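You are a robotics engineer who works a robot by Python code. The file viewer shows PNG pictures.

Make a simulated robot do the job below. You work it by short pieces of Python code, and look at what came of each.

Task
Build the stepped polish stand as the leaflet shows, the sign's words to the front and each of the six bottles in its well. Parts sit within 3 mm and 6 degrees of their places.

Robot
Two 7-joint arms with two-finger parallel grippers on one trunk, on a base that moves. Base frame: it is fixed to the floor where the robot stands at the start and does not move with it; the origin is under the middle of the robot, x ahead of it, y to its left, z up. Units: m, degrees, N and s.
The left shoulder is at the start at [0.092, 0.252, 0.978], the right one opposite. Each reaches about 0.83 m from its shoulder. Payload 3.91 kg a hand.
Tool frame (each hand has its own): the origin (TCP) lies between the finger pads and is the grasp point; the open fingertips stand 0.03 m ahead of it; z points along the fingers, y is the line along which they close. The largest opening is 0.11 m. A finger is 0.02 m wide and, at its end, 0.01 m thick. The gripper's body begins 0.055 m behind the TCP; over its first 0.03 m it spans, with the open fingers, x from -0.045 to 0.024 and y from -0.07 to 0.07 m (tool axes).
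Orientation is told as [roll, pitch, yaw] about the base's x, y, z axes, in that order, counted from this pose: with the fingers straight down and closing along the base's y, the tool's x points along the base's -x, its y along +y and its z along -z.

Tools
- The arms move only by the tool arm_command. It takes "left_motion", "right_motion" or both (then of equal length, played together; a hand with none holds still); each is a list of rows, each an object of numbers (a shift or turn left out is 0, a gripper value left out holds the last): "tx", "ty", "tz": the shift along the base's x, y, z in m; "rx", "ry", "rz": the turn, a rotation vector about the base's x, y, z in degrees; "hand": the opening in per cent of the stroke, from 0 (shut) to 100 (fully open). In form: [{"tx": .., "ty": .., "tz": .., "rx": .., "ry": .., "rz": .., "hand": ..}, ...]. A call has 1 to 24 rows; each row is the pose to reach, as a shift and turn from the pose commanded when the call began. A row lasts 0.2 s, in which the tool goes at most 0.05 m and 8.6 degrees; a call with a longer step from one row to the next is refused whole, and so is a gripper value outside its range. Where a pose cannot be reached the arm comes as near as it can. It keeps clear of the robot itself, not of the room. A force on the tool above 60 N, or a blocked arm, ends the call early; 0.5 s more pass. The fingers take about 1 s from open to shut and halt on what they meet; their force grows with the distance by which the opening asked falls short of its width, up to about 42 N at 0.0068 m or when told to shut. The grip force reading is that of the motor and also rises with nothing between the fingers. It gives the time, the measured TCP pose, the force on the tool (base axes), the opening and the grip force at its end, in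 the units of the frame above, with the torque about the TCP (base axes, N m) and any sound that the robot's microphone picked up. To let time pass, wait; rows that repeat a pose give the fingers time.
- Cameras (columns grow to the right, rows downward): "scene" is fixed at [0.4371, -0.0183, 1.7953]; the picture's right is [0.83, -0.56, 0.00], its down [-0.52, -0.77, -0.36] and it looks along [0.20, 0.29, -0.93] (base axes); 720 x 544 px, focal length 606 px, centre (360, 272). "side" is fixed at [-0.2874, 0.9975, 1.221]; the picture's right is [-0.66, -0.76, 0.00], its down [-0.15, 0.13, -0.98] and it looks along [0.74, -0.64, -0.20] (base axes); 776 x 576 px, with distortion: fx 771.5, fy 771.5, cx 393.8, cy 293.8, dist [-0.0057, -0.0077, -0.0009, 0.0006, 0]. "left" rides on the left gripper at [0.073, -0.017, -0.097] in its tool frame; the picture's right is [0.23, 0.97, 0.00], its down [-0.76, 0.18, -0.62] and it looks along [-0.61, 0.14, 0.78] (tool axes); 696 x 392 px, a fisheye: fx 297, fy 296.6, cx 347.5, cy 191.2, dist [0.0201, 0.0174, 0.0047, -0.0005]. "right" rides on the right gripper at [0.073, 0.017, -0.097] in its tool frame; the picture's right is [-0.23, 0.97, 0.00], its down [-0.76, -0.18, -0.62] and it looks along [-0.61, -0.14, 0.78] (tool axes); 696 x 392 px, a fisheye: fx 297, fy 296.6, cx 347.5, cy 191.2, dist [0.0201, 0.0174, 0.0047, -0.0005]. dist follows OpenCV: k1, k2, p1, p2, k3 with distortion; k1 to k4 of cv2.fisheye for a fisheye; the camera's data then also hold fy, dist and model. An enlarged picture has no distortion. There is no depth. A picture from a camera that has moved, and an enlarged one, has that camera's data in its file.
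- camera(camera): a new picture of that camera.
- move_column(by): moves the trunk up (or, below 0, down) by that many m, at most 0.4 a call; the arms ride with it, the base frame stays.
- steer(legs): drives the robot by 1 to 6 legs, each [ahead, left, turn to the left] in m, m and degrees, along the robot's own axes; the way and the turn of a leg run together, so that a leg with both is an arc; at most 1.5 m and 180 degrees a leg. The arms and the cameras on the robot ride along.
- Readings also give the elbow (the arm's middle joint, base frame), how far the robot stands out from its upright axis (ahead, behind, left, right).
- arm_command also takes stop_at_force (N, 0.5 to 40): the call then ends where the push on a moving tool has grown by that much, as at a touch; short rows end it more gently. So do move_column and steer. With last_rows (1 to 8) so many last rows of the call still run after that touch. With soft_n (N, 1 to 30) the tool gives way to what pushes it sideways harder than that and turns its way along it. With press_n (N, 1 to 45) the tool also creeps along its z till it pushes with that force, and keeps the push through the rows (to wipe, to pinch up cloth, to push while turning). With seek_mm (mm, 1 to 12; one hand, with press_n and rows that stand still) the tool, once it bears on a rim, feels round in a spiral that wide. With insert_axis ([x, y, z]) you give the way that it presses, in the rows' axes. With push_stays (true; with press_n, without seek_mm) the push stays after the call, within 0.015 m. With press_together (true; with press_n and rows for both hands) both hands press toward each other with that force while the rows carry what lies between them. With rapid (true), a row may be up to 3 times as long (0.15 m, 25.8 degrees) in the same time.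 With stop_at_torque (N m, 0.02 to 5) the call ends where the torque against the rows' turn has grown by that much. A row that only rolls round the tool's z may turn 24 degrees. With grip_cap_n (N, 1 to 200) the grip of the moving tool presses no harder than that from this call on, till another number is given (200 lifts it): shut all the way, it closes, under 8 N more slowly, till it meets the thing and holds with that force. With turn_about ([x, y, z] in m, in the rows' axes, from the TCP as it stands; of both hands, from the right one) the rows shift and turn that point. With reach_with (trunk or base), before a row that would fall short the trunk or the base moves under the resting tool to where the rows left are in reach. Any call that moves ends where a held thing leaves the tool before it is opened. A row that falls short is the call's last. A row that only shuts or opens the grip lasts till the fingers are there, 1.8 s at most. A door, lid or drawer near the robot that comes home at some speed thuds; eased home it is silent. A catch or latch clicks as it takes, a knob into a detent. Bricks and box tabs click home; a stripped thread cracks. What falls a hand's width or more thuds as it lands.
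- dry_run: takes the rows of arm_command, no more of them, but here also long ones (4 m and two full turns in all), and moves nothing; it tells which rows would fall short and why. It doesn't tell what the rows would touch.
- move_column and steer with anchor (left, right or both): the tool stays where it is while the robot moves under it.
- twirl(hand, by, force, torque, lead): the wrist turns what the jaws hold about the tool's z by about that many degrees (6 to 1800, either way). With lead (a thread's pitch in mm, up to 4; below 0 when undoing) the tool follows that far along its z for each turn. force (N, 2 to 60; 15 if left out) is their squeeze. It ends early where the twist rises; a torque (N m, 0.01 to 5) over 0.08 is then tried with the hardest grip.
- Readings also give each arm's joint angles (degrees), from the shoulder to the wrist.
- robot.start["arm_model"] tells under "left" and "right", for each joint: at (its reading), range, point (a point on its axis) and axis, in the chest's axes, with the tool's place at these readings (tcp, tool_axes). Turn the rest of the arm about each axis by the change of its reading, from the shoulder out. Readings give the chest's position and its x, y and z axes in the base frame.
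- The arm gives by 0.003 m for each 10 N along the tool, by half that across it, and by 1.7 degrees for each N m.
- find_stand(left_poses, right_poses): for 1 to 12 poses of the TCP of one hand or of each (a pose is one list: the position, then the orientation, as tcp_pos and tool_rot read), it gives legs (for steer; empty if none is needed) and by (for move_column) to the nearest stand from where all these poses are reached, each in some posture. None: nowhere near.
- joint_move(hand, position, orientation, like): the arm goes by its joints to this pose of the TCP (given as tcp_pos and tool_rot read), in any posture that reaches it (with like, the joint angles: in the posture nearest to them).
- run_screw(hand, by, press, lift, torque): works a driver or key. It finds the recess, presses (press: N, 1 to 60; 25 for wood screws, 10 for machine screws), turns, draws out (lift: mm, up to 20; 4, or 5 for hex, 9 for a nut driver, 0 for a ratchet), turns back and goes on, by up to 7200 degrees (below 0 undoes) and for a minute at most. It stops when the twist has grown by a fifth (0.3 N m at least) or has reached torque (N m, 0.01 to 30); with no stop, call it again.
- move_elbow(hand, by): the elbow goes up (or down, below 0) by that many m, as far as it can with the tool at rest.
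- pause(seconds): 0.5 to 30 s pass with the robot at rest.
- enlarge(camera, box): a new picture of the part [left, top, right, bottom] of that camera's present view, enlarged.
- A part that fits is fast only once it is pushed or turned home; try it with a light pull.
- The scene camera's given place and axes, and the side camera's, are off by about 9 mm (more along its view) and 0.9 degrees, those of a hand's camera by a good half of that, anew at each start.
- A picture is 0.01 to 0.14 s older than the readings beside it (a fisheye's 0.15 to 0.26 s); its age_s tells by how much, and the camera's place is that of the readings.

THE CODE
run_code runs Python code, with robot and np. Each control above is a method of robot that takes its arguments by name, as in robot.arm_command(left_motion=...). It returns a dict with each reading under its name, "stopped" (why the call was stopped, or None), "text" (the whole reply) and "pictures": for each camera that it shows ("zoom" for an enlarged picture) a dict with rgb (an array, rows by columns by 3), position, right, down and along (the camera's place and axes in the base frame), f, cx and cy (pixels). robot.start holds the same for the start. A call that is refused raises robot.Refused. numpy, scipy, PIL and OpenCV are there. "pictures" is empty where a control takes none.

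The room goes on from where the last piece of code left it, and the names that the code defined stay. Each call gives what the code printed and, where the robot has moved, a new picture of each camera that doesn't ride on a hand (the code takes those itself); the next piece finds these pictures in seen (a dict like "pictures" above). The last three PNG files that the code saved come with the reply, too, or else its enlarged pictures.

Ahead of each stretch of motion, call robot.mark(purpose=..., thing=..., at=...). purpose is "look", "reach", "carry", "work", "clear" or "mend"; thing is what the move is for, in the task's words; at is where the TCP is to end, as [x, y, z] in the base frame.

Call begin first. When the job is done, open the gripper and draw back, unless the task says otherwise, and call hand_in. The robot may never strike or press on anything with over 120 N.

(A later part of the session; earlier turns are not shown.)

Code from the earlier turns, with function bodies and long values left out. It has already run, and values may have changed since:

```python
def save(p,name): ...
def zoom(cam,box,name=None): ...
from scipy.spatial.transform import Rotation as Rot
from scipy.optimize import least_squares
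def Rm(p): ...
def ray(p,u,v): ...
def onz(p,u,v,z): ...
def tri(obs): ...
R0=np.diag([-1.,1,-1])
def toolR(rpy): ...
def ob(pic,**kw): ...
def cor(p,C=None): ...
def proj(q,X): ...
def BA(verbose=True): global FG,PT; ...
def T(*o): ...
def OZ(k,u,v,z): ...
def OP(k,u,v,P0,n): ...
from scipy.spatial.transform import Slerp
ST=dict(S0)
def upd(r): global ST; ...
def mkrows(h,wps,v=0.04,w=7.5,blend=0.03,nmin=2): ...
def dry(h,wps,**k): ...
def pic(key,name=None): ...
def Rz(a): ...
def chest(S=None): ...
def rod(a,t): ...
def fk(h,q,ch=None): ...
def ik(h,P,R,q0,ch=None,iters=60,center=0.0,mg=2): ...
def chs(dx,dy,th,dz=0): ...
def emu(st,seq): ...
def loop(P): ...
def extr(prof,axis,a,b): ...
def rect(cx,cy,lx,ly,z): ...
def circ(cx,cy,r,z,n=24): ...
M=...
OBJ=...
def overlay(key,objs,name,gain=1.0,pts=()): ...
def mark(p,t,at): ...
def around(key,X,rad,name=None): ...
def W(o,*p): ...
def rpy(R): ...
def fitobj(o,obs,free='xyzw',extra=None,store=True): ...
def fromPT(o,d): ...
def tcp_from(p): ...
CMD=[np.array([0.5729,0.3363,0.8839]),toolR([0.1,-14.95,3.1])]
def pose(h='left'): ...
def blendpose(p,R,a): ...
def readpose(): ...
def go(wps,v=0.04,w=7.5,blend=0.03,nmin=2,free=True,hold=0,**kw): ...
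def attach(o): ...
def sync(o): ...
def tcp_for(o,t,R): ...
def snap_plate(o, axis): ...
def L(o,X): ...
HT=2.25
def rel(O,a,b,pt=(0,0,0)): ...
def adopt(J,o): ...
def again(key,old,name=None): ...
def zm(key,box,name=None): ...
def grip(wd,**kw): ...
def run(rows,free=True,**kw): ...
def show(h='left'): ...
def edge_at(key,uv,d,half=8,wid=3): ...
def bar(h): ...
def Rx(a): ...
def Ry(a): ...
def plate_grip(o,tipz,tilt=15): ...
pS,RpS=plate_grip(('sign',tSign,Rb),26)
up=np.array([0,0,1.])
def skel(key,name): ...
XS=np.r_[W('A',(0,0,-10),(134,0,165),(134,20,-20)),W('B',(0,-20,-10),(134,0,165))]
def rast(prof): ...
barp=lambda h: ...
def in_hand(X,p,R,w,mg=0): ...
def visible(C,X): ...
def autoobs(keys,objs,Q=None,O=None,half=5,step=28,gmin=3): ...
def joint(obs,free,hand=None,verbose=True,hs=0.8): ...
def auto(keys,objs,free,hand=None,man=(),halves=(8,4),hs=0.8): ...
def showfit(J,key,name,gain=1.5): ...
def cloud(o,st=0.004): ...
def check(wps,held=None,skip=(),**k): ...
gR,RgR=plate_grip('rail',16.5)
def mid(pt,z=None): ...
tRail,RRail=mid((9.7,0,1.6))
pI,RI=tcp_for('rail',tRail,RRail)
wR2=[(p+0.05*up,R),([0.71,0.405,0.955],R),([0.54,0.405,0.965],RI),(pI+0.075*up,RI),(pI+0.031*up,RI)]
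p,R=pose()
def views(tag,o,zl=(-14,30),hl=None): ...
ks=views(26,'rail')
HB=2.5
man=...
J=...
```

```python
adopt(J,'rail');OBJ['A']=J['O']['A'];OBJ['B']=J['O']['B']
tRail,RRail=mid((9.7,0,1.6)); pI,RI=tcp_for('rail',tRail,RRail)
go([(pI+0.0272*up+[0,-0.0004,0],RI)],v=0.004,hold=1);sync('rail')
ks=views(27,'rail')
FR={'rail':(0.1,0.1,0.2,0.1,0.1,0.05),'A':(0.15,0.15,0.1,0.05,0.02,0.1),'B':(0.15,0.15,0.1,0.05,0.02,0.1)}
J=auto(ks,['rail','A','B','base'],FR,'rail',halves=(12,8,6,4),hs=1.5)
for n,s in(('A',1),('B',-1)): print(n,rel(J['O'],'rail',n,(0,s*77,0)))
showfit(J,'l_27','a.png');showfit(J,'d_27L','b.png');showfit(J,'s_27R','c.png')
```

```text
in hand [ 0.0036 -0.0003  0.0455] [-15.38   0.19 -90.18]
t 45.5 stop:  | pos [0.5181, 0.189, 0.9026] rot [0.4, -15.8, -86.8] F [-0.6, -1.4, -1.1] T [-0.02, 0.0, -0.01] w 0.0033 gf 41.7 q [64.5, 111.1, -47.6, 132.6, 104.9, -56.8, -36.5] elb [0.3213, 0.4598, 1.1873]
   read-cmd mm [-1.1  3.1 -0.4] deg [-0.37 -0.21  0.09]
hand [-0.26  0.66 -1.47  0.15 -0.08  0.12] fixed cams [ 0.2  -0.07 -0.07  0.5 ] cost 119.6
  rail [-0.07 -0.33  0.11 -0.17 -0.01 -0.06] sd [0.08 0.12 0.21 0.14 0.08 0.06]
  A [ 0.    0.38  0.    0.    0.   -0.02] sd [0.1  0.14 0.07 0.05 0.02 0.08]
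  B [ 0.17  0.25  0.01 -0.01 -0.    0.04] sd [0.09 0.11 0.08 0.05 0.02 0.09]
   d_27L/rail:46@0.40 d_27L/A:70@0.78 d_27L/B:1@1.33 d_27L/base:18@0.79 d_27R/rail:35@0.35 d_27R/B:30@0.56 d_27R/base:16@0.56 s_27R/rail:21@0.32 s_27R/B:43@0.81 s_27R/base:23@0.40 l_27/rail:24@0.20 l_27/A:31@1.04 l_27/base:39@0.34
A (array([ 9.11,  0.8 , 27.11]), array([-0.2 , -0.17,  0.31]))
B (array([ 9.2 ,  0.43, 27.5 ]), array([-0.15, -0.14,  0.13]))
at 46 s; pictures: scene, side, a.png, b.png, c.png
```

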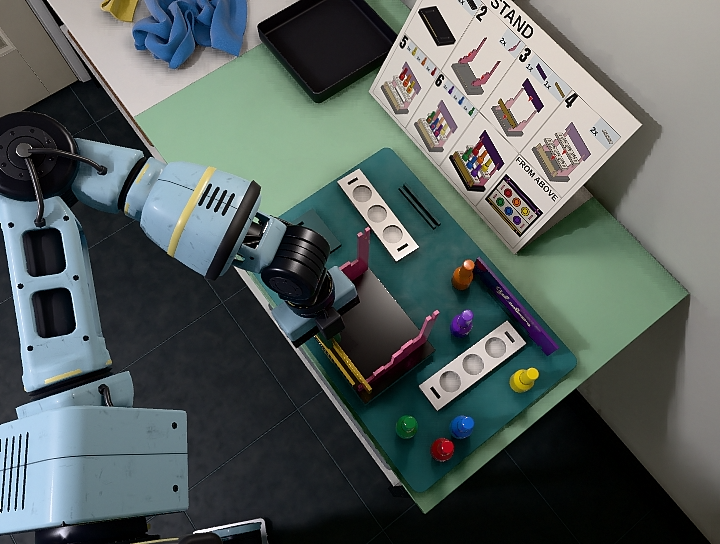

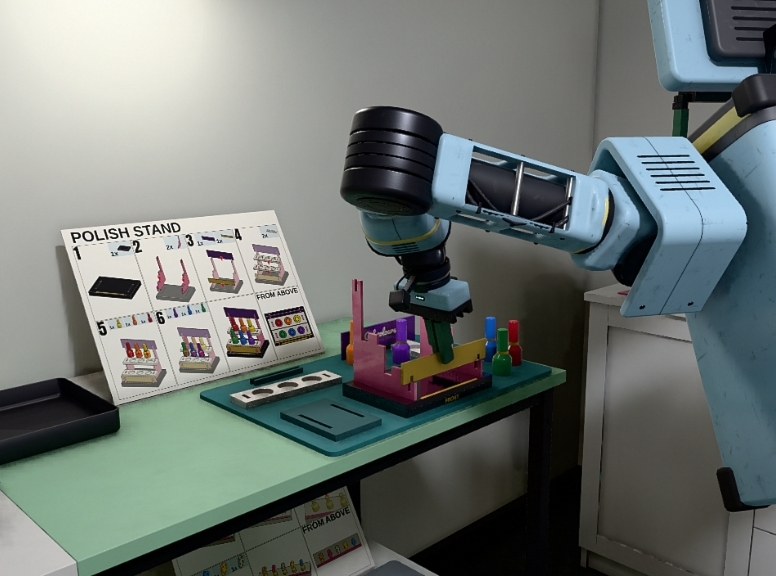

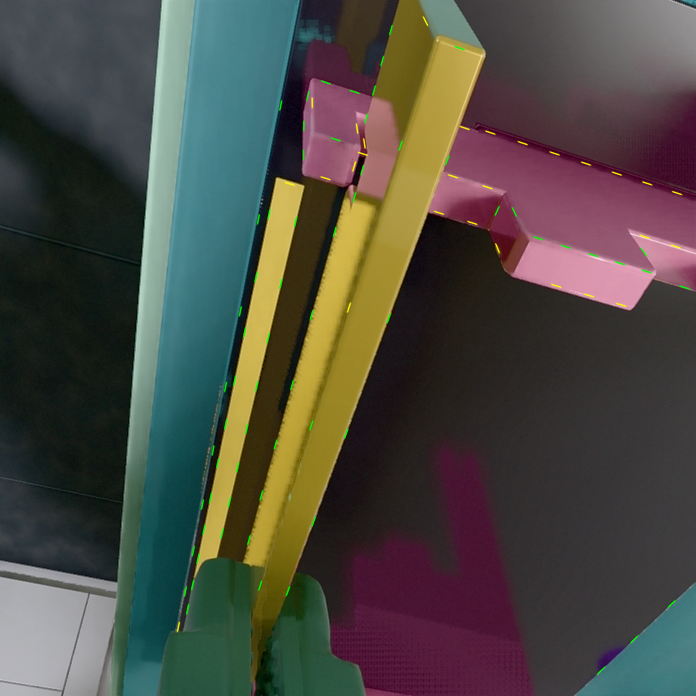

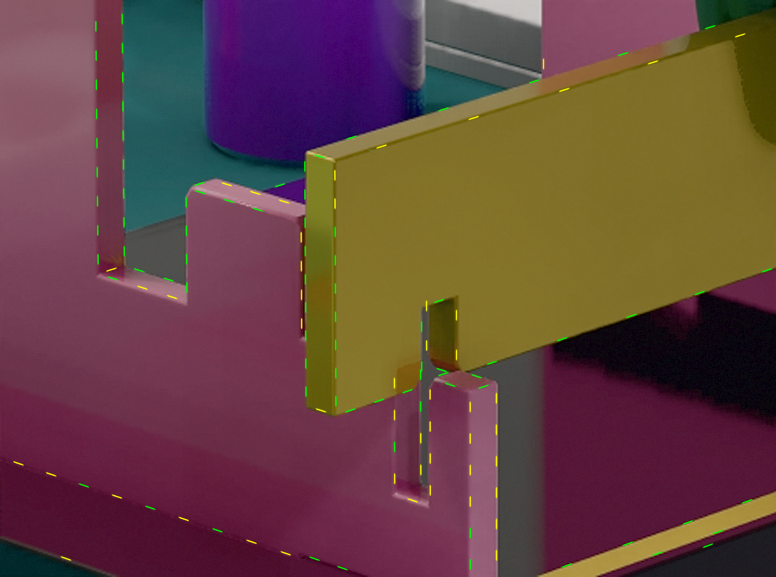

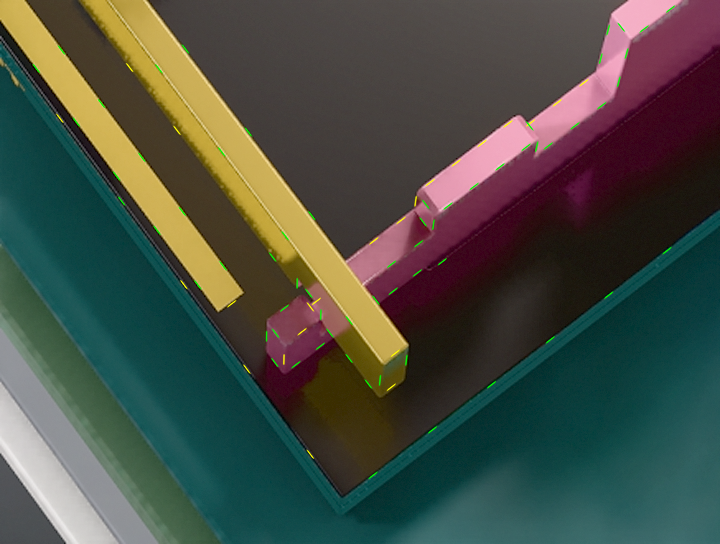

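```python
adopt(J,'rail')
def sink(dxy,depth,force=8,step=0.004,drot=(0,0,0)):
    d=Rz(3.35)@[dxy[0]/1000,dxy[1]/1000,0]; zs=[0.0004,0.0013,0.003]
    while zs[-1]<depth-0.003: zs.append(min(zs[-1]+step,depth-0.002))
    zs+=[depth+0.0005,depth+0.0025,depth+0.004,depth+0.004,depth+0.004]
    rows=[dict(tx=float(d[0]*a),ty=float(d[1]*a),tz=-float(z),rx=drot[0]*a,ry=drot[1]*a,rz=drot[2]*a) for a,z in zip([0.7]+[1]*30,zs)]
    z0=CMD[0][2]; r=run(rows,free=False,stop_at_force=force); print('sank',round((readpose()[0][2]-z0)*-1000,1),'of',depth*1000); return r
sink((0.7,-0.7),0.0257,force=10,drot=(0.15,0,0))
again('d_28L','d_27L');overlay('d_28L',[],'a.png',1.5)
again('d_28R','d_27R');overlay('d_28R',[],'b.png',1.5)
```

```text
in hand [ 0.0032 -0.0004  0.0455] [-15.21   0.19 -90.12]
t 48.4 stop: stopped in row 12 (left hand): the force on the tool changed by as much as was asked; the  | pos [0.5202, 0.1893, 0.8758] rot [0.9, -15.6, -87.0] F [-0.7, 0.6, 1.2] T [-0.03, -0.03, -0.01] w 0.0033 gf 42.0 q [62.1, 109.2, -49.8, 132.3, 100.3, -53.5, -35.2] elb [0.3314, 0.4577, 1.1774]
   read-cmd mm [-0.5  1.6  4.4] deg [-0.34 -0.54 -0.15]
sank 25.3 of 25.7
at 48 s; pictures: scene, side, a.png, b.png
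```

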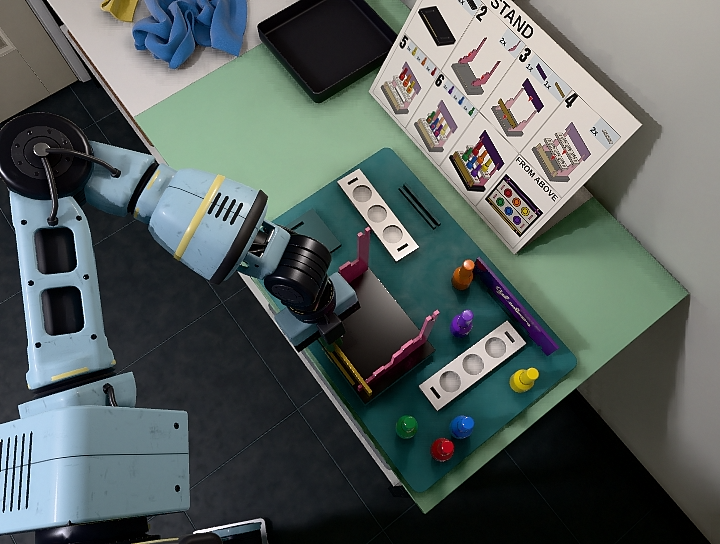

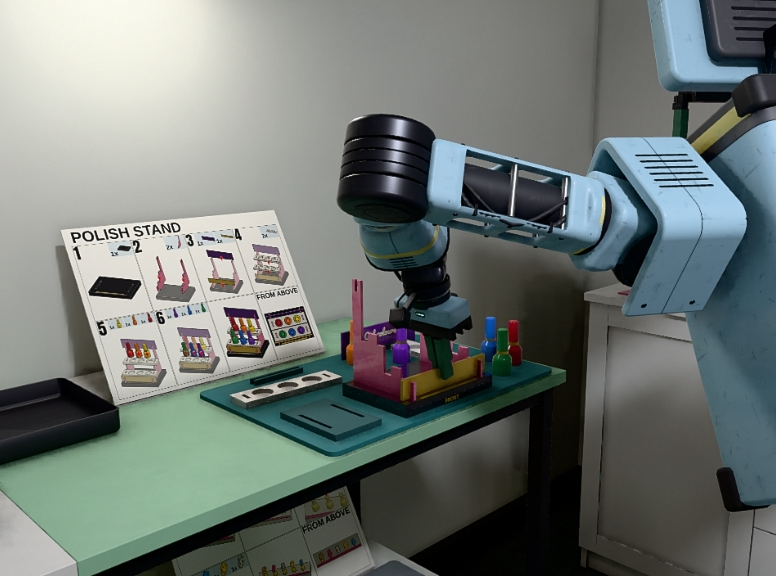

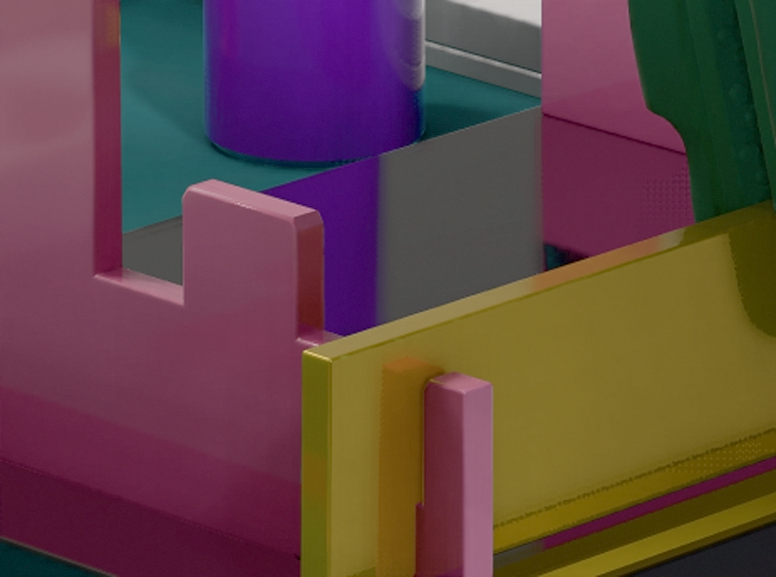

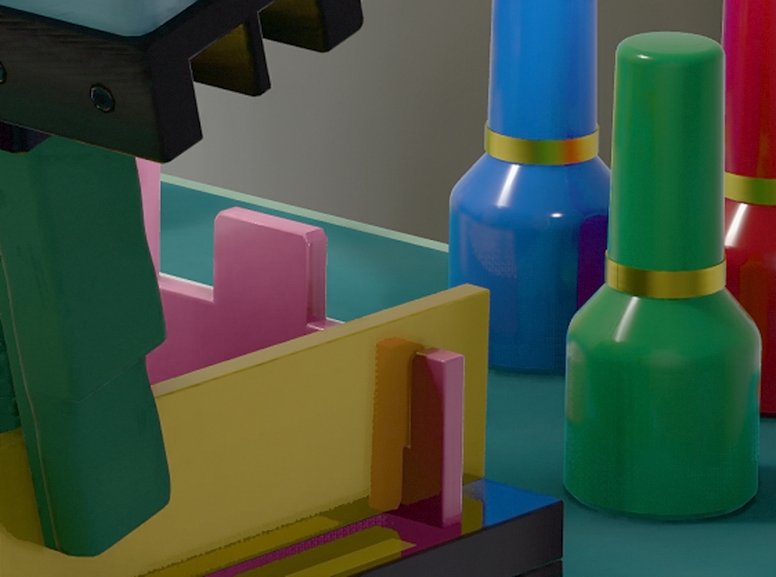

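```python
p,R=pose()
mark('clear','front rail',p+0.09*up)
grip(0.028)
OBJ['rail']=('rail',tRail,RRail)
gS,RgS=plate_grip('sign',24)
wS=[(p+[0,0,0.11],R,0.03),([0.68,0.18,1.0],RgS,0.03),(gS+0.14*up,RgS,0.03),(gS+0.04*up,RgS,0.03)]
check(wS,blend=0.06);check(wS+[(gS,RgS)],blend=0.06);dry('left',wS+[(gS,RgS)])
```

```text
t 48.9 stop:  | pos [0.5201, 0.1892, 0.8757] rot [0.9, -15.6, -87.0] F [-1.0, -0.2, 0.5] T [0.01, 0.02, -0.01] w 0.0278 gf 0.0 q [62.1, 109.2, -49.8, 132.4, 100.3, -53.4, -35.2] elb [0.3314, 0.4577, 1.1774]
    {'left_mean force': [0.08, -0.21, 0.33]}
14 rows; hand gap {'base': (20, 0), 'rail': (15, 0), 'sign': (15, 13)} | forearm gap {'A': (-5, 13), 'B': (39, 13)} | held gap {} | q end [  93.   44.  -34.   60.   66. -101.  -56.] 0 elb [0.5218 0.244  1.0006]
15 rows; hand gap {'base': (20, 0), 'rail': (15, 0), 'sign': (15, 12), 'sh2': (15, 14)} | forearm gap {'A': (-5, 12), 'B': (26, 14), 'rail': (38, 14)} | held gap {} | q end [ 90.  43. -34.  59.  66. -97. -57.] 0 elb [0.5161 0.2451 0.9841]
every row is in reach
at 49 s; pictures: scene, side
```

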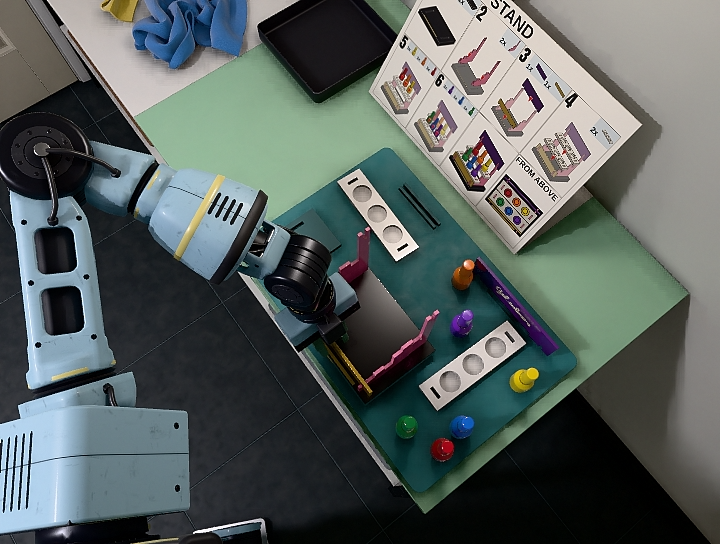

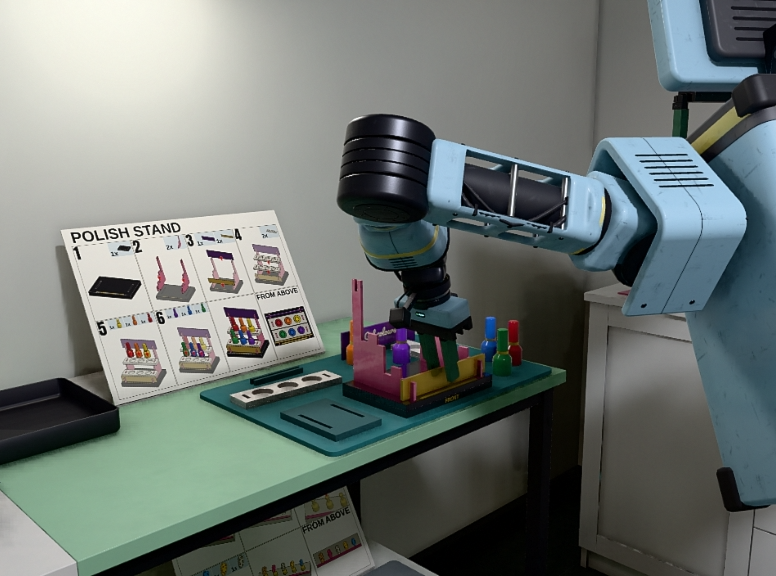

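```python
def follow(q,a,b,n=12):
    sl=Slerp([0,1],Rot.from_matrix([a[1],b[1]]))
    for f in np.linspace(0,1,n)[1:]: q,e=ik('left',np.array(a[0])+f*(np.array(b[0])-a[0]),sl(f).as_matrix(),q,iters=20,mg=0)
    return q,e
FA=[(0,.056),(.05,.045),(.09,.062),(.12,.062),(.15,.055),(.2,.045),(.25,.045),(.3,.07)]
def fagap(q,objs):
    _,_,pts,axs=fk('left',q); X=np.concatenate([cloud(o) for o in objs]); return round(1000*min(np.linalg.norm(X-(pts[5]+axs[4]*s),axis=1).min()-rr for s,rr in FA))
p,R=pose()
qa,e=follow(ST['left_joint angles'],(p,R),(p+0.16*up,R));print(qa)
for q1 in (140,150,158):
    qb,e=ik('left',gS+0.15*up,RgS,[q1,45,-95+(150-q1),55,105,-100,-55],mg=1);print(q1,np.round(qb),e,fk('left',qb)[2][3])
    qc,e=follow(qb,(gS+0.15*up,RgS),(gS,RgS));print('  at grip',np.round(qc),e,fk('left',qc)[2][3],fagap(qc,'AB'))
    qd,e=follow(qc,(gS,RgS),(gS+0.2*up,RgS));qd,e=follow(qd,(gS+0.2*up,RgS),(pS+0.04*up,RpS));print('  at place',np.round(qd),e,fk('left',qd)[2][3])
    for f in np.linspace(0,1,6):
        pp,RR,_,_=fk('left',qa+f*(qb-qa));print('     ',pp,np.round(RR[:,2],2))
```

```text
[ 69.7185 113.6663 -26.4034 127.4441 122.2301 -78.2077 -36.1721]
140 [130.  51. -89.  56. 102. -92. -53.] 1.3237899166040675e-05 [0.5255 0.266  1.1343]
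  at grip [116.  52. -91.  59. 102. -76. -55.] 1.8752966182991793e-06 [0.5247 0.2745 1.0732] 27
  at place [ 140.   84.  -85.  101.  107. -102.  -38.] 1.37275098930947e-06 [0.4148 0.4218 1.1169]
      [0.5194 0.1869 1.0359] [ 0.02 -0.26 -0.96]
      [0.5898 0.1975 1.0221] [ 0.03 -0.42 -0.91]
      [0.6538 0.1861 0.9961] [ 0.01 -0.49 -0.87]
      [0.7101 0.1536 0.9756] [-0.03 -0.49 -0.87]
      [0.7584 0.1136 0.9764] [-0.04 -0.41 -0.91]
      [0.7993 0.0816 1.0111] [ 0.02 -0.26 -0.97]
150 [135.  51. -97.  56. 108. -90. -54.] 4.912642658902988e-05 [0.5233 0.2667 1.1471]
  at grip [120.  52. -99.  59. 107. -73. -56.] 1.9641645281807876e-06 [0.5257 0.2732 1.0863] 38
  at place [ 149.   84.  -94.  101.  108. -101.  -38.] 1.3996661215332173e-06 [0.413  0.4227 1.1215]
      [0.5194 0.1869 1.0359] [ 0.02 -0.26 -0.96]
      [0.5875 0.1954 1.018 ] [ 0.01 -0.43 -0.9 ]
      [0.6498 0.1802 0.9886] [-0.03 -0.51 -0.86]
      [0.7051 0.145  0.9668] [-0.07 -0.51 -0.86]
      [0.7544 0.1066 0.9695] [-0.07 -0.42 -0.91]
      [0.7992 0.0816 1.0111] [ 0.02 -0.26 -0.97]
158 [ 138.   50. -104.   56.  112.  -87.  -54.] 1.7492853139677772e-06 [0.5215 0.2661 1.1572]
  at grip [ 123.   52. -106.   59.  111.  -71.  -57.] 2.0510877621956168e-06 [0.5265 0.2712 1.0966] 43
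  at place [ 156.   84. -102.  101.  109. -100.  -38.] 1.4356389417374379e-06 [0.4115 0.4234 1.1252]
      [0.5194 0.1869 1.0359] [ 0.02 -0.26 -0.96]
      [0.5858 0.1934 1.0147] [ 0.   -0.45 -0.9 ]
      [0.6466 0.1748 0.9826] [-0.05 -0.53 -0.85]
      [0.701  0.1374 0.9598] [-0.1  -0.52 -0.85]
      [0.7511 0.1005 0.9638] [-0.09 -0.42 -0.9 ]
      [0.7993 0.0816 1.0111] [ 0.02 -0.26 -0.97]
at 49 s; pictures: none, as the robot has not moved
```

```python
def ik1(P,R,q0,j=0):
    def res(q):
        p,Rt,_,_=fk('left',q);return np.r_[p-P,0.3*Rot.from_matrix(R@Rt.T).as_rotvec(),(q[j]-q0[j])*0.01]
    s=least_squares(res,np.array(q0,float));return s.x,np.linalg.norm(s.fun)
PS=gS+0.17*up
qb,e=ik1(PS,RgS,[146,50,-108,56,115,-88,-54]);print(qb,e)
qc,e=follow(qb,(PS,RgS),(gS,RgS));print('  at grip',np.round(qc),fk('left',qc)[2][3],fagap(qc,'AB'))
p,R=pose()
mark('clear','front rail',p+0.18*up)
go([(p+0.18*up+[0.02,0,0]*np.array(0),R,0.03)],v=0.045)
mark('reach','sign',gS)
r=upd(robot.joint_move(hand='left',position=[float(x) for x in PS],orientation=[float(x) for x in rpy(RgS@R0)],like=[float(x) for x in qb]));show()
CMD[0],CMD[1]=PS.copy(),RgS.copy();print(readpose()[0]-PS)
check([(gS+0.04*up,RgS),(gS,RgS)])
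```

```text
[ 146.       47.5984 -117.5874   54.1983  120.959   -85.3892  -56.8099] 1.766076756774375e-08
  at grip [ 130.   50. -119.   59.  120.  -66.  -59.] [0.5278 0.2646 1.117 ] 55
t 50.6 stop:  | pos [0.5224, 0.1891, 1.0556] rot [1.1, -15.5, -87.0] F [-0.2, -0.1, 0.2] T [0.03, 0.06, -0.02] w 0.0306 gf 0.1 q [69.1, 114.6, -23.3, 125.7, 124.2, -79.8, -37.1] elb [0.298, 0.4602, 1.2103]
   read-cmd mm [2.7 2.3 0.3] deg [-0.25 -0.72 -0.07]
t 54.1 stop:  | pos [0.7991, 0.0816, 1.0316] rot [0.1, -14.8, -86.4] F [-0.2, 0.3, -0.3] T [0.04, 0.02, 0.0] w 0.0306 gf 0.0 q [142.8, 48.6, -110.3, 54.3, 115.8, -87.6, -55.3] elb [0.519, 0.2622, 1.1744]
[ 0.0004 -0.0002  0.0011]
7 rows; hand gap {'sign': (15, 4), 'sh2': (15, 6)} | forearm gap {'A': (49, 6)} | held gap {} | q end [ 127.   51. -112.   59.  115.  -69.  -58.] 0 elb [0.5272 0.2687 1.106 ]
at 54 s; pictures: scene, side
```

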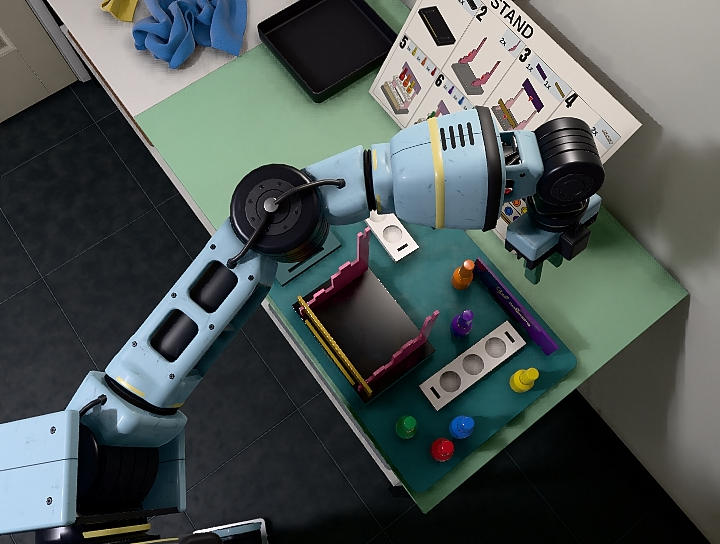

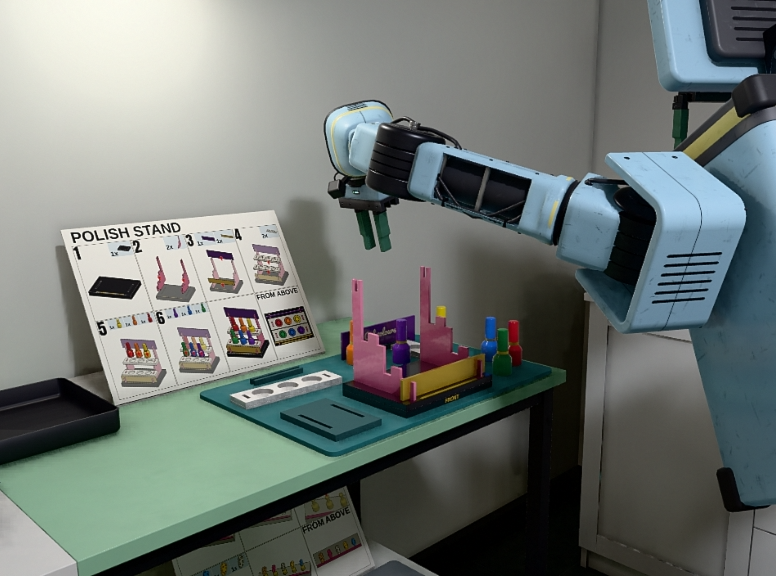

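```python
around('d_29',XS,6);around('s_29',XS,8);ks=['d_29','s_29']
for n in 'AB':
    for c in 'ds':
        around(c+'_29'+n,W(n,(60,0,40),(134,0,168),(134,0,40)),8);ks.append(c+'_29'+n)
zm('l_29',[150,0,460,200]);around('s_29S',cloud('sign'),10);ks+=['l_29','s_29S']
PF=(0.4,0.4,0.2,1,0.05,0.3)
J=auto(ks,['base','A','B','rail','sh1','sh2','sign'],{'A':PF,'B':PF,'base':(0.3,0.3,0.05,.01,.01,0.1),'rail':(0.5,0.5,0.7,0.3,1,0.3),'sign':(0.5,0.5,0.4,.01,0.5,0.2)})
for n in 'AB':
    for pt in [(9.7,0,27.7),(124.2,0,163.9)]: print(n,pt,rel(J['O'],n,'base',pt))
print('rail',rel(J['O'],'rail','base'))
for n in ['A','B','base','rail','sign']: OBJ[n]=J['O'][n]
showfit(J,'l_29','a.png')
gS,RgS=plate_grip('sign',24)
go([(gS+0.04*up,RgS,0.03)],v=0.035)
check([(gS,RgS)])
zm('l_30',[200,0,480,260]);overlay('l_30',['sign','sh2','orange','purple'],'b.png',1.4)
```

```text
hand [-0.98 -2.33 -1.55 -0.3   0.3   0.12] fixed cams [-0.26 -0.1  -0.1  -0.06] cost 225.5
  A [-0.2   0.59  0.53 -0.02 -0.02 -0.1 ] sd [0.13 0.13 0.12 0.09 0.05 0.11]
  B [-0.09 -0.2   0.11  0.01  0.   -0.09] sd [0.13 0.11 0.11 0.05 0.04 0.08]
  base [ 0.16 -0.14  0.    0.    0.   -0.03] sd [0.13 0.11 0.05 0.01 0.01 0.07]
  rail [ 1.37 -0.09  0.36 -0.04 -1.57 -0.09] sd [0.48 0.32 0.18 0.14 0.88 0.13]
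  sign [ 0.28 -0.11 -0.5  -0.    0.22 -0.12] sd [0.19 0.16 0.17 0.01 0.21 0.07]
   d_29/base:46@0.18 d_29/A:63@0.39 d_29/B:62@0.30 d_29/rail:33@0.34 d_29/sh1:13@0.10 d_29/sh2:7@0.17 d_29/sign:28@0.57 s_29/base:59@0.37 s_29/A:21@0.18 s_29/B:36@0.31 s_29/rail:34@0.29 s_29/sh1:4@0.28 s_29/sh2:30@0.18 s_29/sign:7@0.25 d_29A/base:5@0.21 d_29A/A:76@0.52 d_29A/B:40@0.37 d_29A/rail:4@0.11 d_29A/sh1:2@0.15 d_29A/sh2:16@0.46 d_29A/sign:43@0.61 s_29A/base:13@0.24 s_29A/A:32@0.48 s_29A/sh1:4@0.41 d_29B/A:8@0.76 d_29B/B:78@0.39 d_29B/sh2:17@0.32 d_29B/sign:25@0.77 s_29B/base:15@0.65 s_29B/B:65@0.59 s_29B/sh2:2@0.37 l_29/base:5@0.39 l_29/B:5@0.17 l_29/sh2:94@0.29 l_29/sign:34@0.36 s_29S/B:1@1.58 s_29S/sh2:61@0.37 s_29S/sign:50@0.44
A (9.7, 0, 27.7) (array([-57.12,  77.52,  28.57]), array([ 0.04, -0.01, -0.28]))
A (124.2, 0, 163.9) (array([ 57.36,  76.87, 164.78]), array([ 0.04, -0.01, -0.28]))
B (9.7, 0, 27.7) (array([-56.96, -76.74,  28.16]), array([ 0.04, -0.01, -0.15]))
B (124.2, 0, 163.9) (array([ 57.51, -77.14, 164.38]), array([ 0.04, -0.01, -0.15]))
rail (array([-55.53,   0.04,   2.31]), array([-0.03, -1.57, -0.08]))
t 55.7 stop:  | pos [0.8006, 0.0805, 0.9015] rot [-0.4, -14.8, -86.7] F [-0.2, -0.9, 0.0] T [0.02, 0.04, -0.01] w 0.0306 gf 0.1 q [131.3, 51.4, -112.3, 59.6, 115.6, -73.5, -56.7] elb [0.5261, 0.2678, 1.1212]
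   read-cmd mm [-0.1 -1.   1.5] deg [ 0.11  0.12 -0.14]
3 rows; hand gap {'sign': (15, 0), 'sh2': (15, 2)} | forearm gap {'A': (49, 2)} | held gap {} | q end [ 127.   51. -113.   59.  116.  -69.  -58.] 0 elb [0.5275 0.267  1.1056]
at 56 s; pictures: scene, side, a.png, b.png
```

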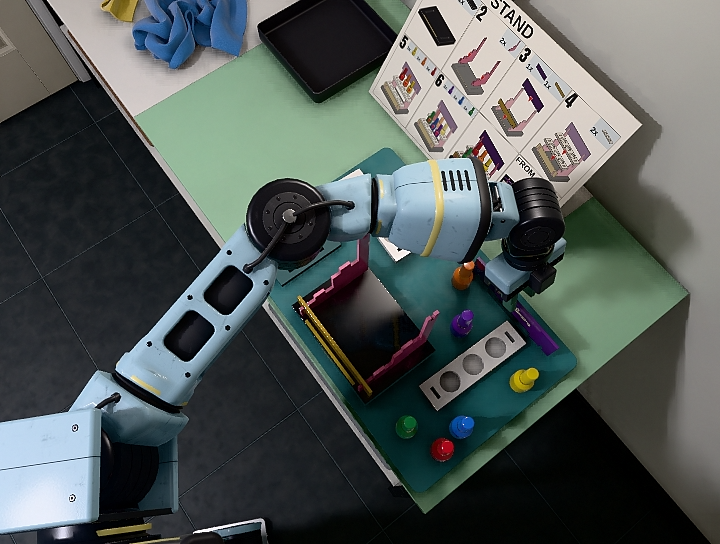

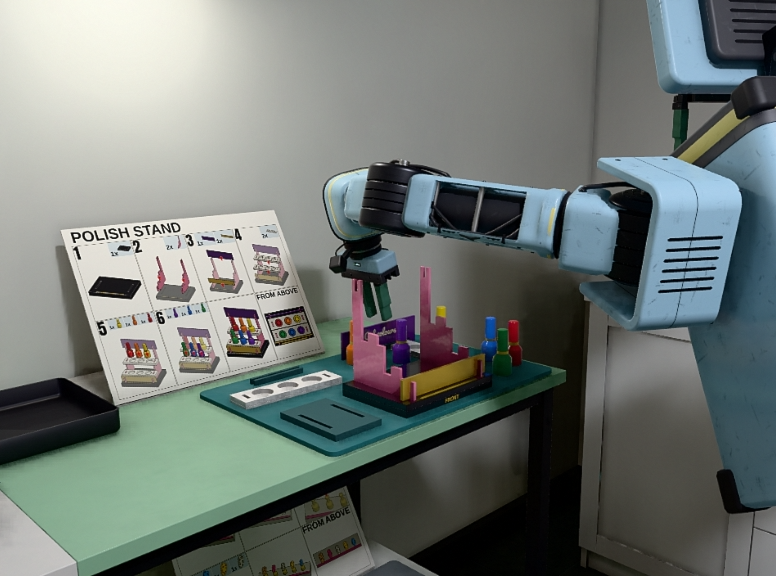

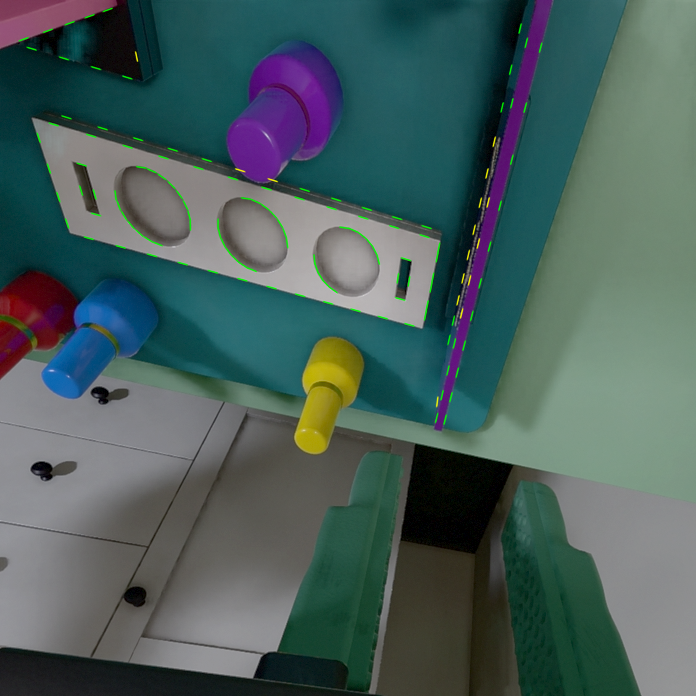

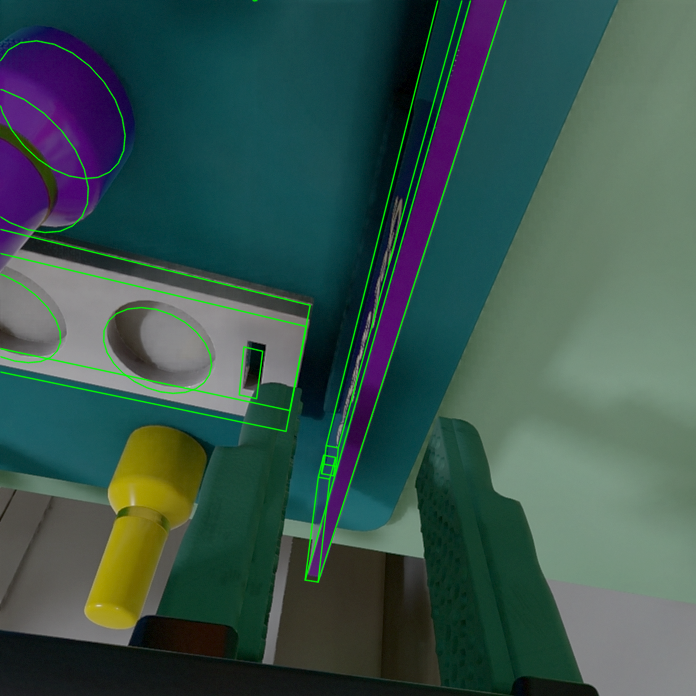

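```python
go([(gS+[0.0003,0,0],RgS,0.02)],v=0.02,hold=1)
grip(0)
zm('l_31',[200,0,480,260]);around('d_31',cloud('sign'),15);around('s_31',cloud('sign'),15)
J=auto(['l_31','d_31','s_31'],['sign','sh2','A','B','base'],{'sign':(0.7,0.7,0.4,0.1,1,0.5)},halves=(12,8,4),hs=1.5)
showfit(J,'l_31','a.png');showfit(J,'s_31','b.png');showfit(J,'d_31','c.png')
```

```text
t 56.8 stop:  | pos [0.7993, 0.0814, 0.8605] rot [-0.4, -14.9, -86.7] F [0.4, 0.0, -0.7] T [0.0, 0.02, -0.04] w 0.0205 gf 0.1 q [126.3, 51.0, -111.2, 58.7, 115.1, -69.7, -57.9] elb [0.5281, 0.2664, 1.1045]
   read-cmd mm [-0.2 -0.7  0.8] deg [ 0.09  0.09 -0.16]
t 57.3 stop:  | pos [0.7995, 0.0814, 0.8606] rot [-0.4, -14.9, -86.7] F [0.4, 0.2, 0.4] T [-0.03, -0.04, -0.04] w 0.0042 gf 41.8 q [126.3, 51.0, -111.2, 58.7, 115.1, -69.6, -57.9] elb [0.5281, 0.2664, 1.1045]
    {'left_mean force': [0.5, 0.26, 0.09]}
hand [ 0.06 -2.48 -1.29  0.12  0.16 -0.25] fixed cams [-0.21  0.02 -0.15  0.02] cost 51.0
  sign [-0.16 -0.03  0.47  0.02 -0.25 -0.05] sd [0.2  0.18 0.16 0.07 0.22 0.08]
   l_31/sign:16@0.43 l_31/sh2:44@0.23 d_31/sign:40@0.36 d_31/sh2:16@0.43 d_31/A:67@0.73 d_31/B:14@0.60 d_31/base:4@0.43 s_31/sign:24@0.30 s_31/sh2:64@0.43 s_31/B:10@0.36 s_31/base:2@0.43
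at 57 s; pictures: scene, side, a.png, b.png, c.png
```

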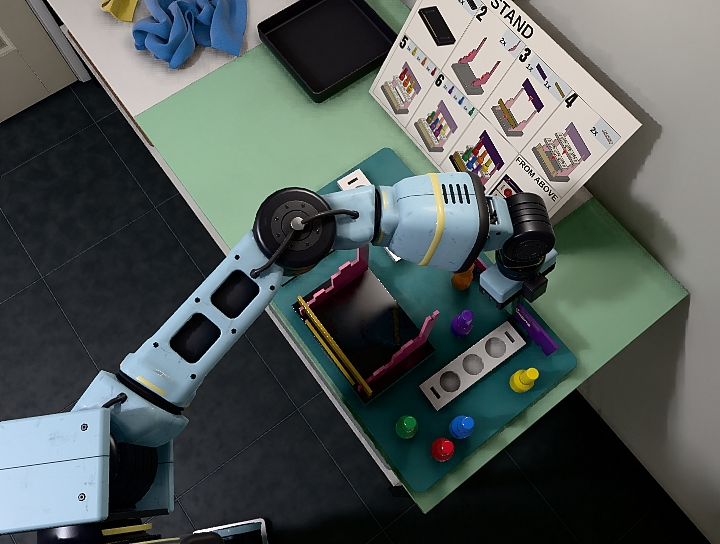

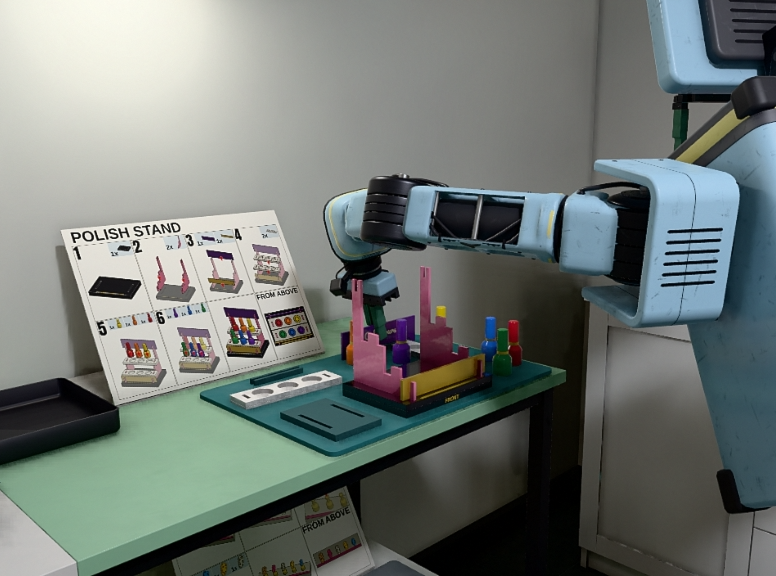

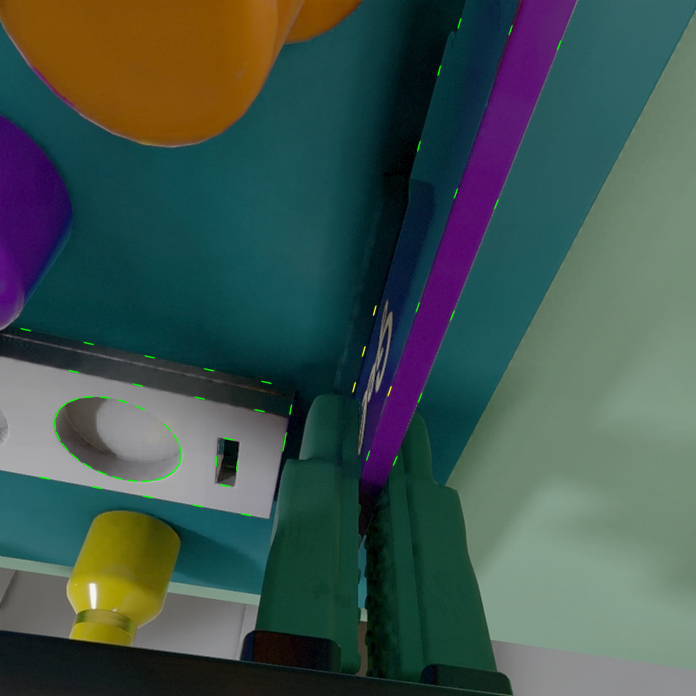

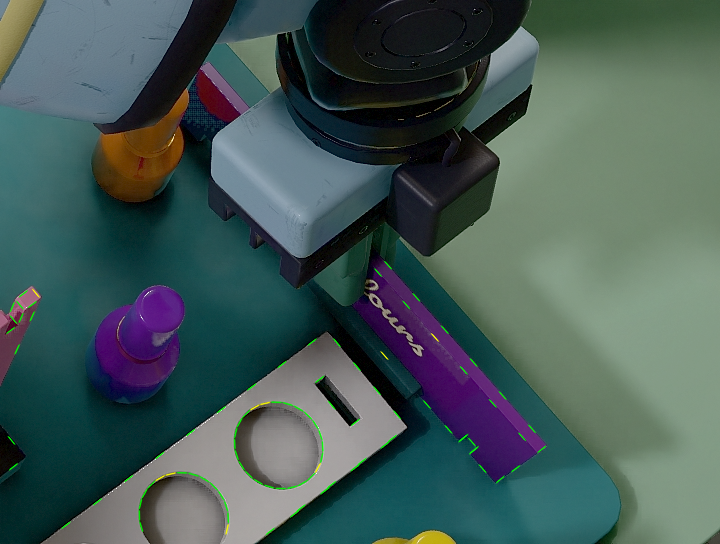

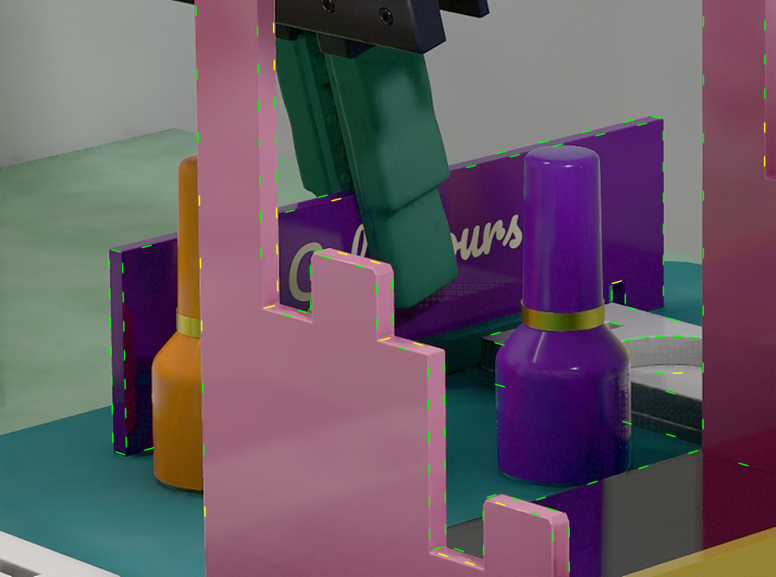

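```python
BIAS=np.array([0,-0.0012,-0.0008])
def readpose():
    p1,R1=np.array(ST['left_tcp_pos']),toolR(ST['left_tool_rot']); p2,R2=tcp_from(robot.camera(camera='left')['pictures']['left'])
    return (p1+p2)/2+BIAS,Rot.from_matrix([R1,R2]).mean().as_matrix()
adopt(J,'sign')
tSign,RSign=mid((124.2,0,136.8)); pI,RI=tcp_for('sign',tSign,RSign); print(pI,rpy(RSign))
p,R=pose()
w=[(p+0.19*up,R),(pI+0.07*up,RI),(pI+0.0305*up,RI)]
check(w,held='sign',blend=0.08,v=0.035);dry('left',w+[(pI,RI)])
mark('carry','sign',pI)
go(w,blend=0.08,v=0.035,hold=2);sync('sign')
ks=views(32,'sign',zl=(-25,50))
FS={'sign':(0.3,0.7,0.7,0.5,0.5,0.15),'A':(0.15,0.15,0.1,0.05,0.02,0.1),'B':(0.15,0.15,0.1,0.05,0.02,0.1)}
CMD[0]=readpose()[0];sync('sign')
J=auto(ks,['sign','A','B','base'],FS,'sign',halves=(14,10,6,4),hs=1.5)
for n,s in(('A',1),('B',-1)): print(n,rel(J['O'],'sign',n,(0,s*77,0)))
showfit(J,'l_32','a.png');showfit(J,'d_32L','b.png');showfit(J,'s_32R','c.png')
```

```text
in hand [ 0.0083 -0.0001  0.0511] [-14.86  -0.48 -90.13]
[0.634  0.1893 1.0178] [0.     0.     3.3522]
14 rows; hand gap {'sh2': (20, 0)} | forearm gap {} | held gap {'sh2': (16, 0), 'orange': (14, 1), 'A': (3, 13), 'B': (4, 13)} | q end [ 161.   84. -109.  102.  109.  -98.  -39.] 0 elb [0.41   0.423  1.1251]
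every row is in reach
t 60.6 stop:  | pos [0.633, 0.192, 1.051] rot [-0.4, -14.9, -86.7] F [-0.1, -0.3, -0.8] T [0.02, 0.0, 0.03] w 0.0039 gf 42.0 q [151.1, 84.5, -98.9, 101.9, 107.9, -99.5, -38.6] elb [0.412, 0.424, 1.1194]
    {'left_mean force': [0.16, 0.34, -0.61]}
   read-cmd mm [-1.6  1.9  1.9] deg [-0.04 -0.1   0.06]
hand [ 1.44 -0.69 -0.98 -0.06  0.13 -0.06] fixed cams [-0.33 -0.18 -0.07 -0.07] cost 39.3
  sign [-0.1  -0.46 -1.05  0.36  0.33 -0.04] sd [0.13 0.24 0.67 0.21 0.12 0.09]
  A [-0.06 -0.03  0.01  0.02 -0.   -0.01] sd [0.14 0.14 0.1  0.05 0.02 0.1 ]
  B [ 0.04 -0.02  0.02  0.    0.   -0.02] sd [0.12 0.13 0.1  0.04 0.02 0.09]
   d_32L/sign:5@0.30 d_32L/A:28@0.73 d_32R/B:4@0.84 s_32L/sign:2@0.19 s_32L/A:2@0.50 s_32R/sign:26@0.37 s_32R/B:25@0.81 s_32R/base:3@0.06 l_32/sign:23@0.36 l_32/A:9@0.57 l_32/B:27@0.40 l_32/base:15@0.26
A (array([124.07,   0.85, 167.4 ]), array([0.23, 0.44, 0.26]))
B (array([123.73,   0.82, 167.  ]), array([0.25, 0.44, 0.14]))
at 61 s; pictures: scene, side, a.png, b.png, c.png
```

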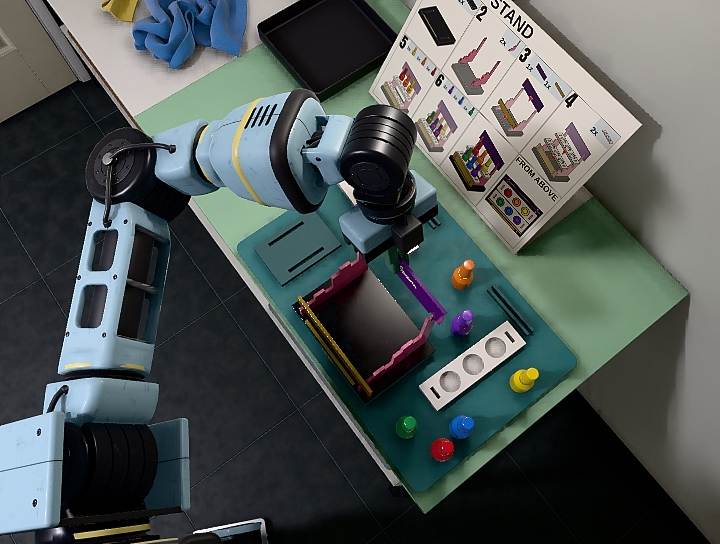

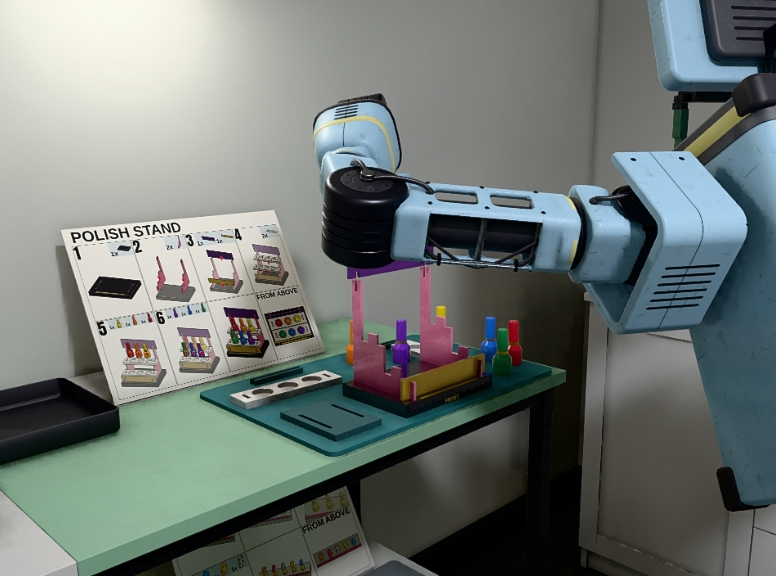

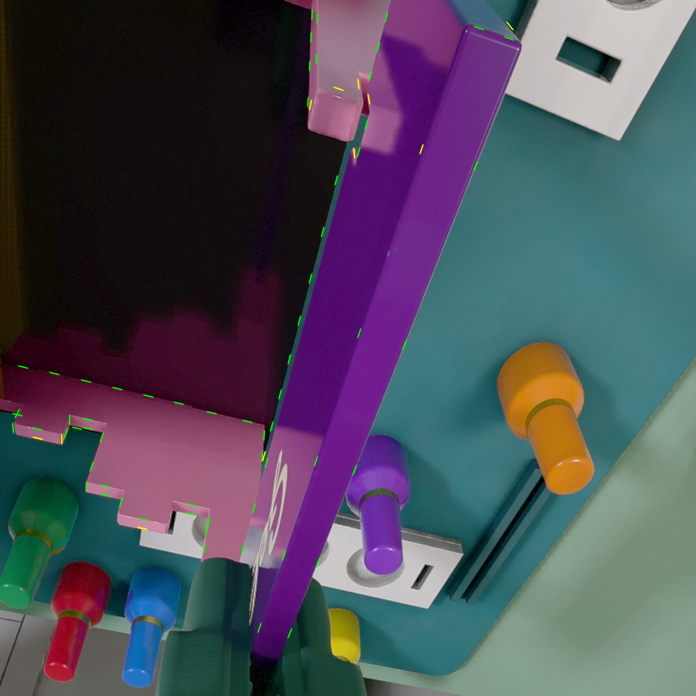

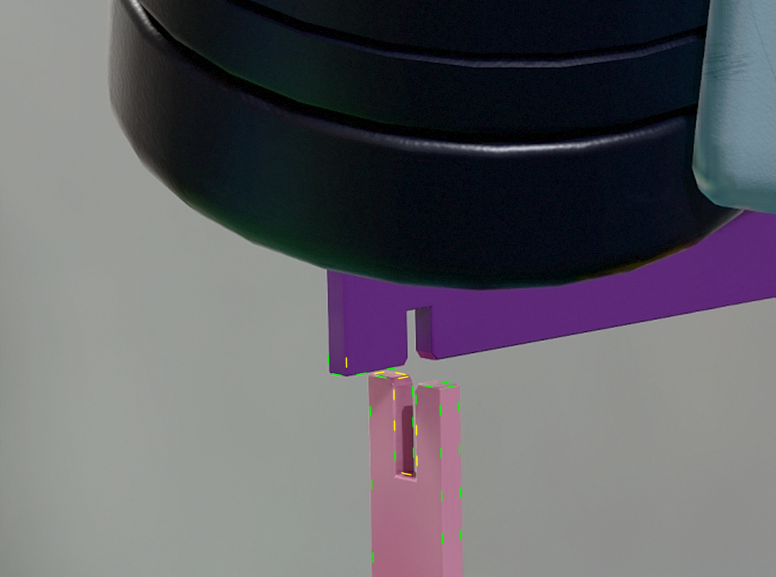

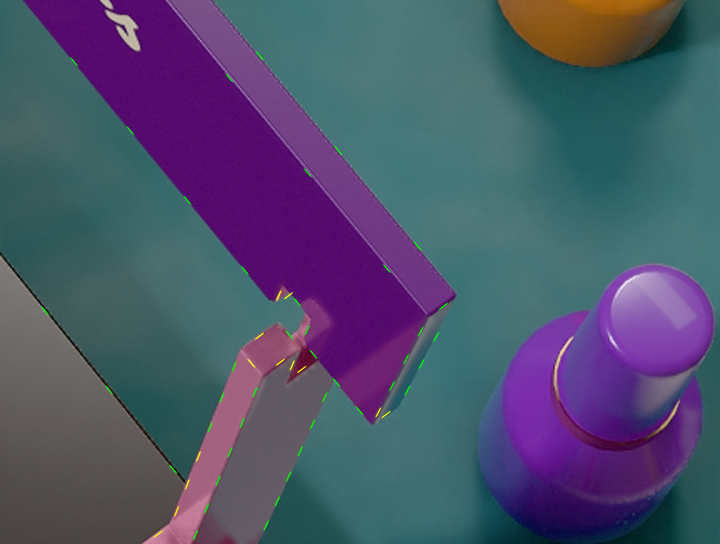

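```python
adopt(J,'sign')
sink((0.3,-0.9),0.0304,force=8,drot=(-0.2,-0.2,-0.1))
for k in ['d_32L','d_32R','s_32R']: again(k+'x',k)
overlay('d_32Lx',[],'a.png',1.5);overlay('d_32Rx',[],'b.png',1.5);overlay('s_32Rx',[],'c.png',1.5)
```

```text
in hand [ 0.0081 -0.0002  0.0522] [-15.22  -0.15 -90.18]
t 63.4 stop: stopped in row 11 (left hand): the force on the tool changed by as much as was asked; the  | pos [0.6346, 0.1907, 1.0263] rot [0.4, -16.0, -86.8] F [0.6, -0.3, 0.3] T [-0.03, 0.0, 0.01] w 0.0039 gf 42.5 q [148.2, 86.4, -99.2, 104.0, 106.6, -95.2, -39.4] elb [0.4056, 0.4278, 1.1132]
   read-cmd mm [ 0.   0.3 10.6] deg [-0.82 -0.75  0.28]
sank 23.8 of 30.4
at 63 s; pictures: scene, side, a.png, b.png, c.png
```

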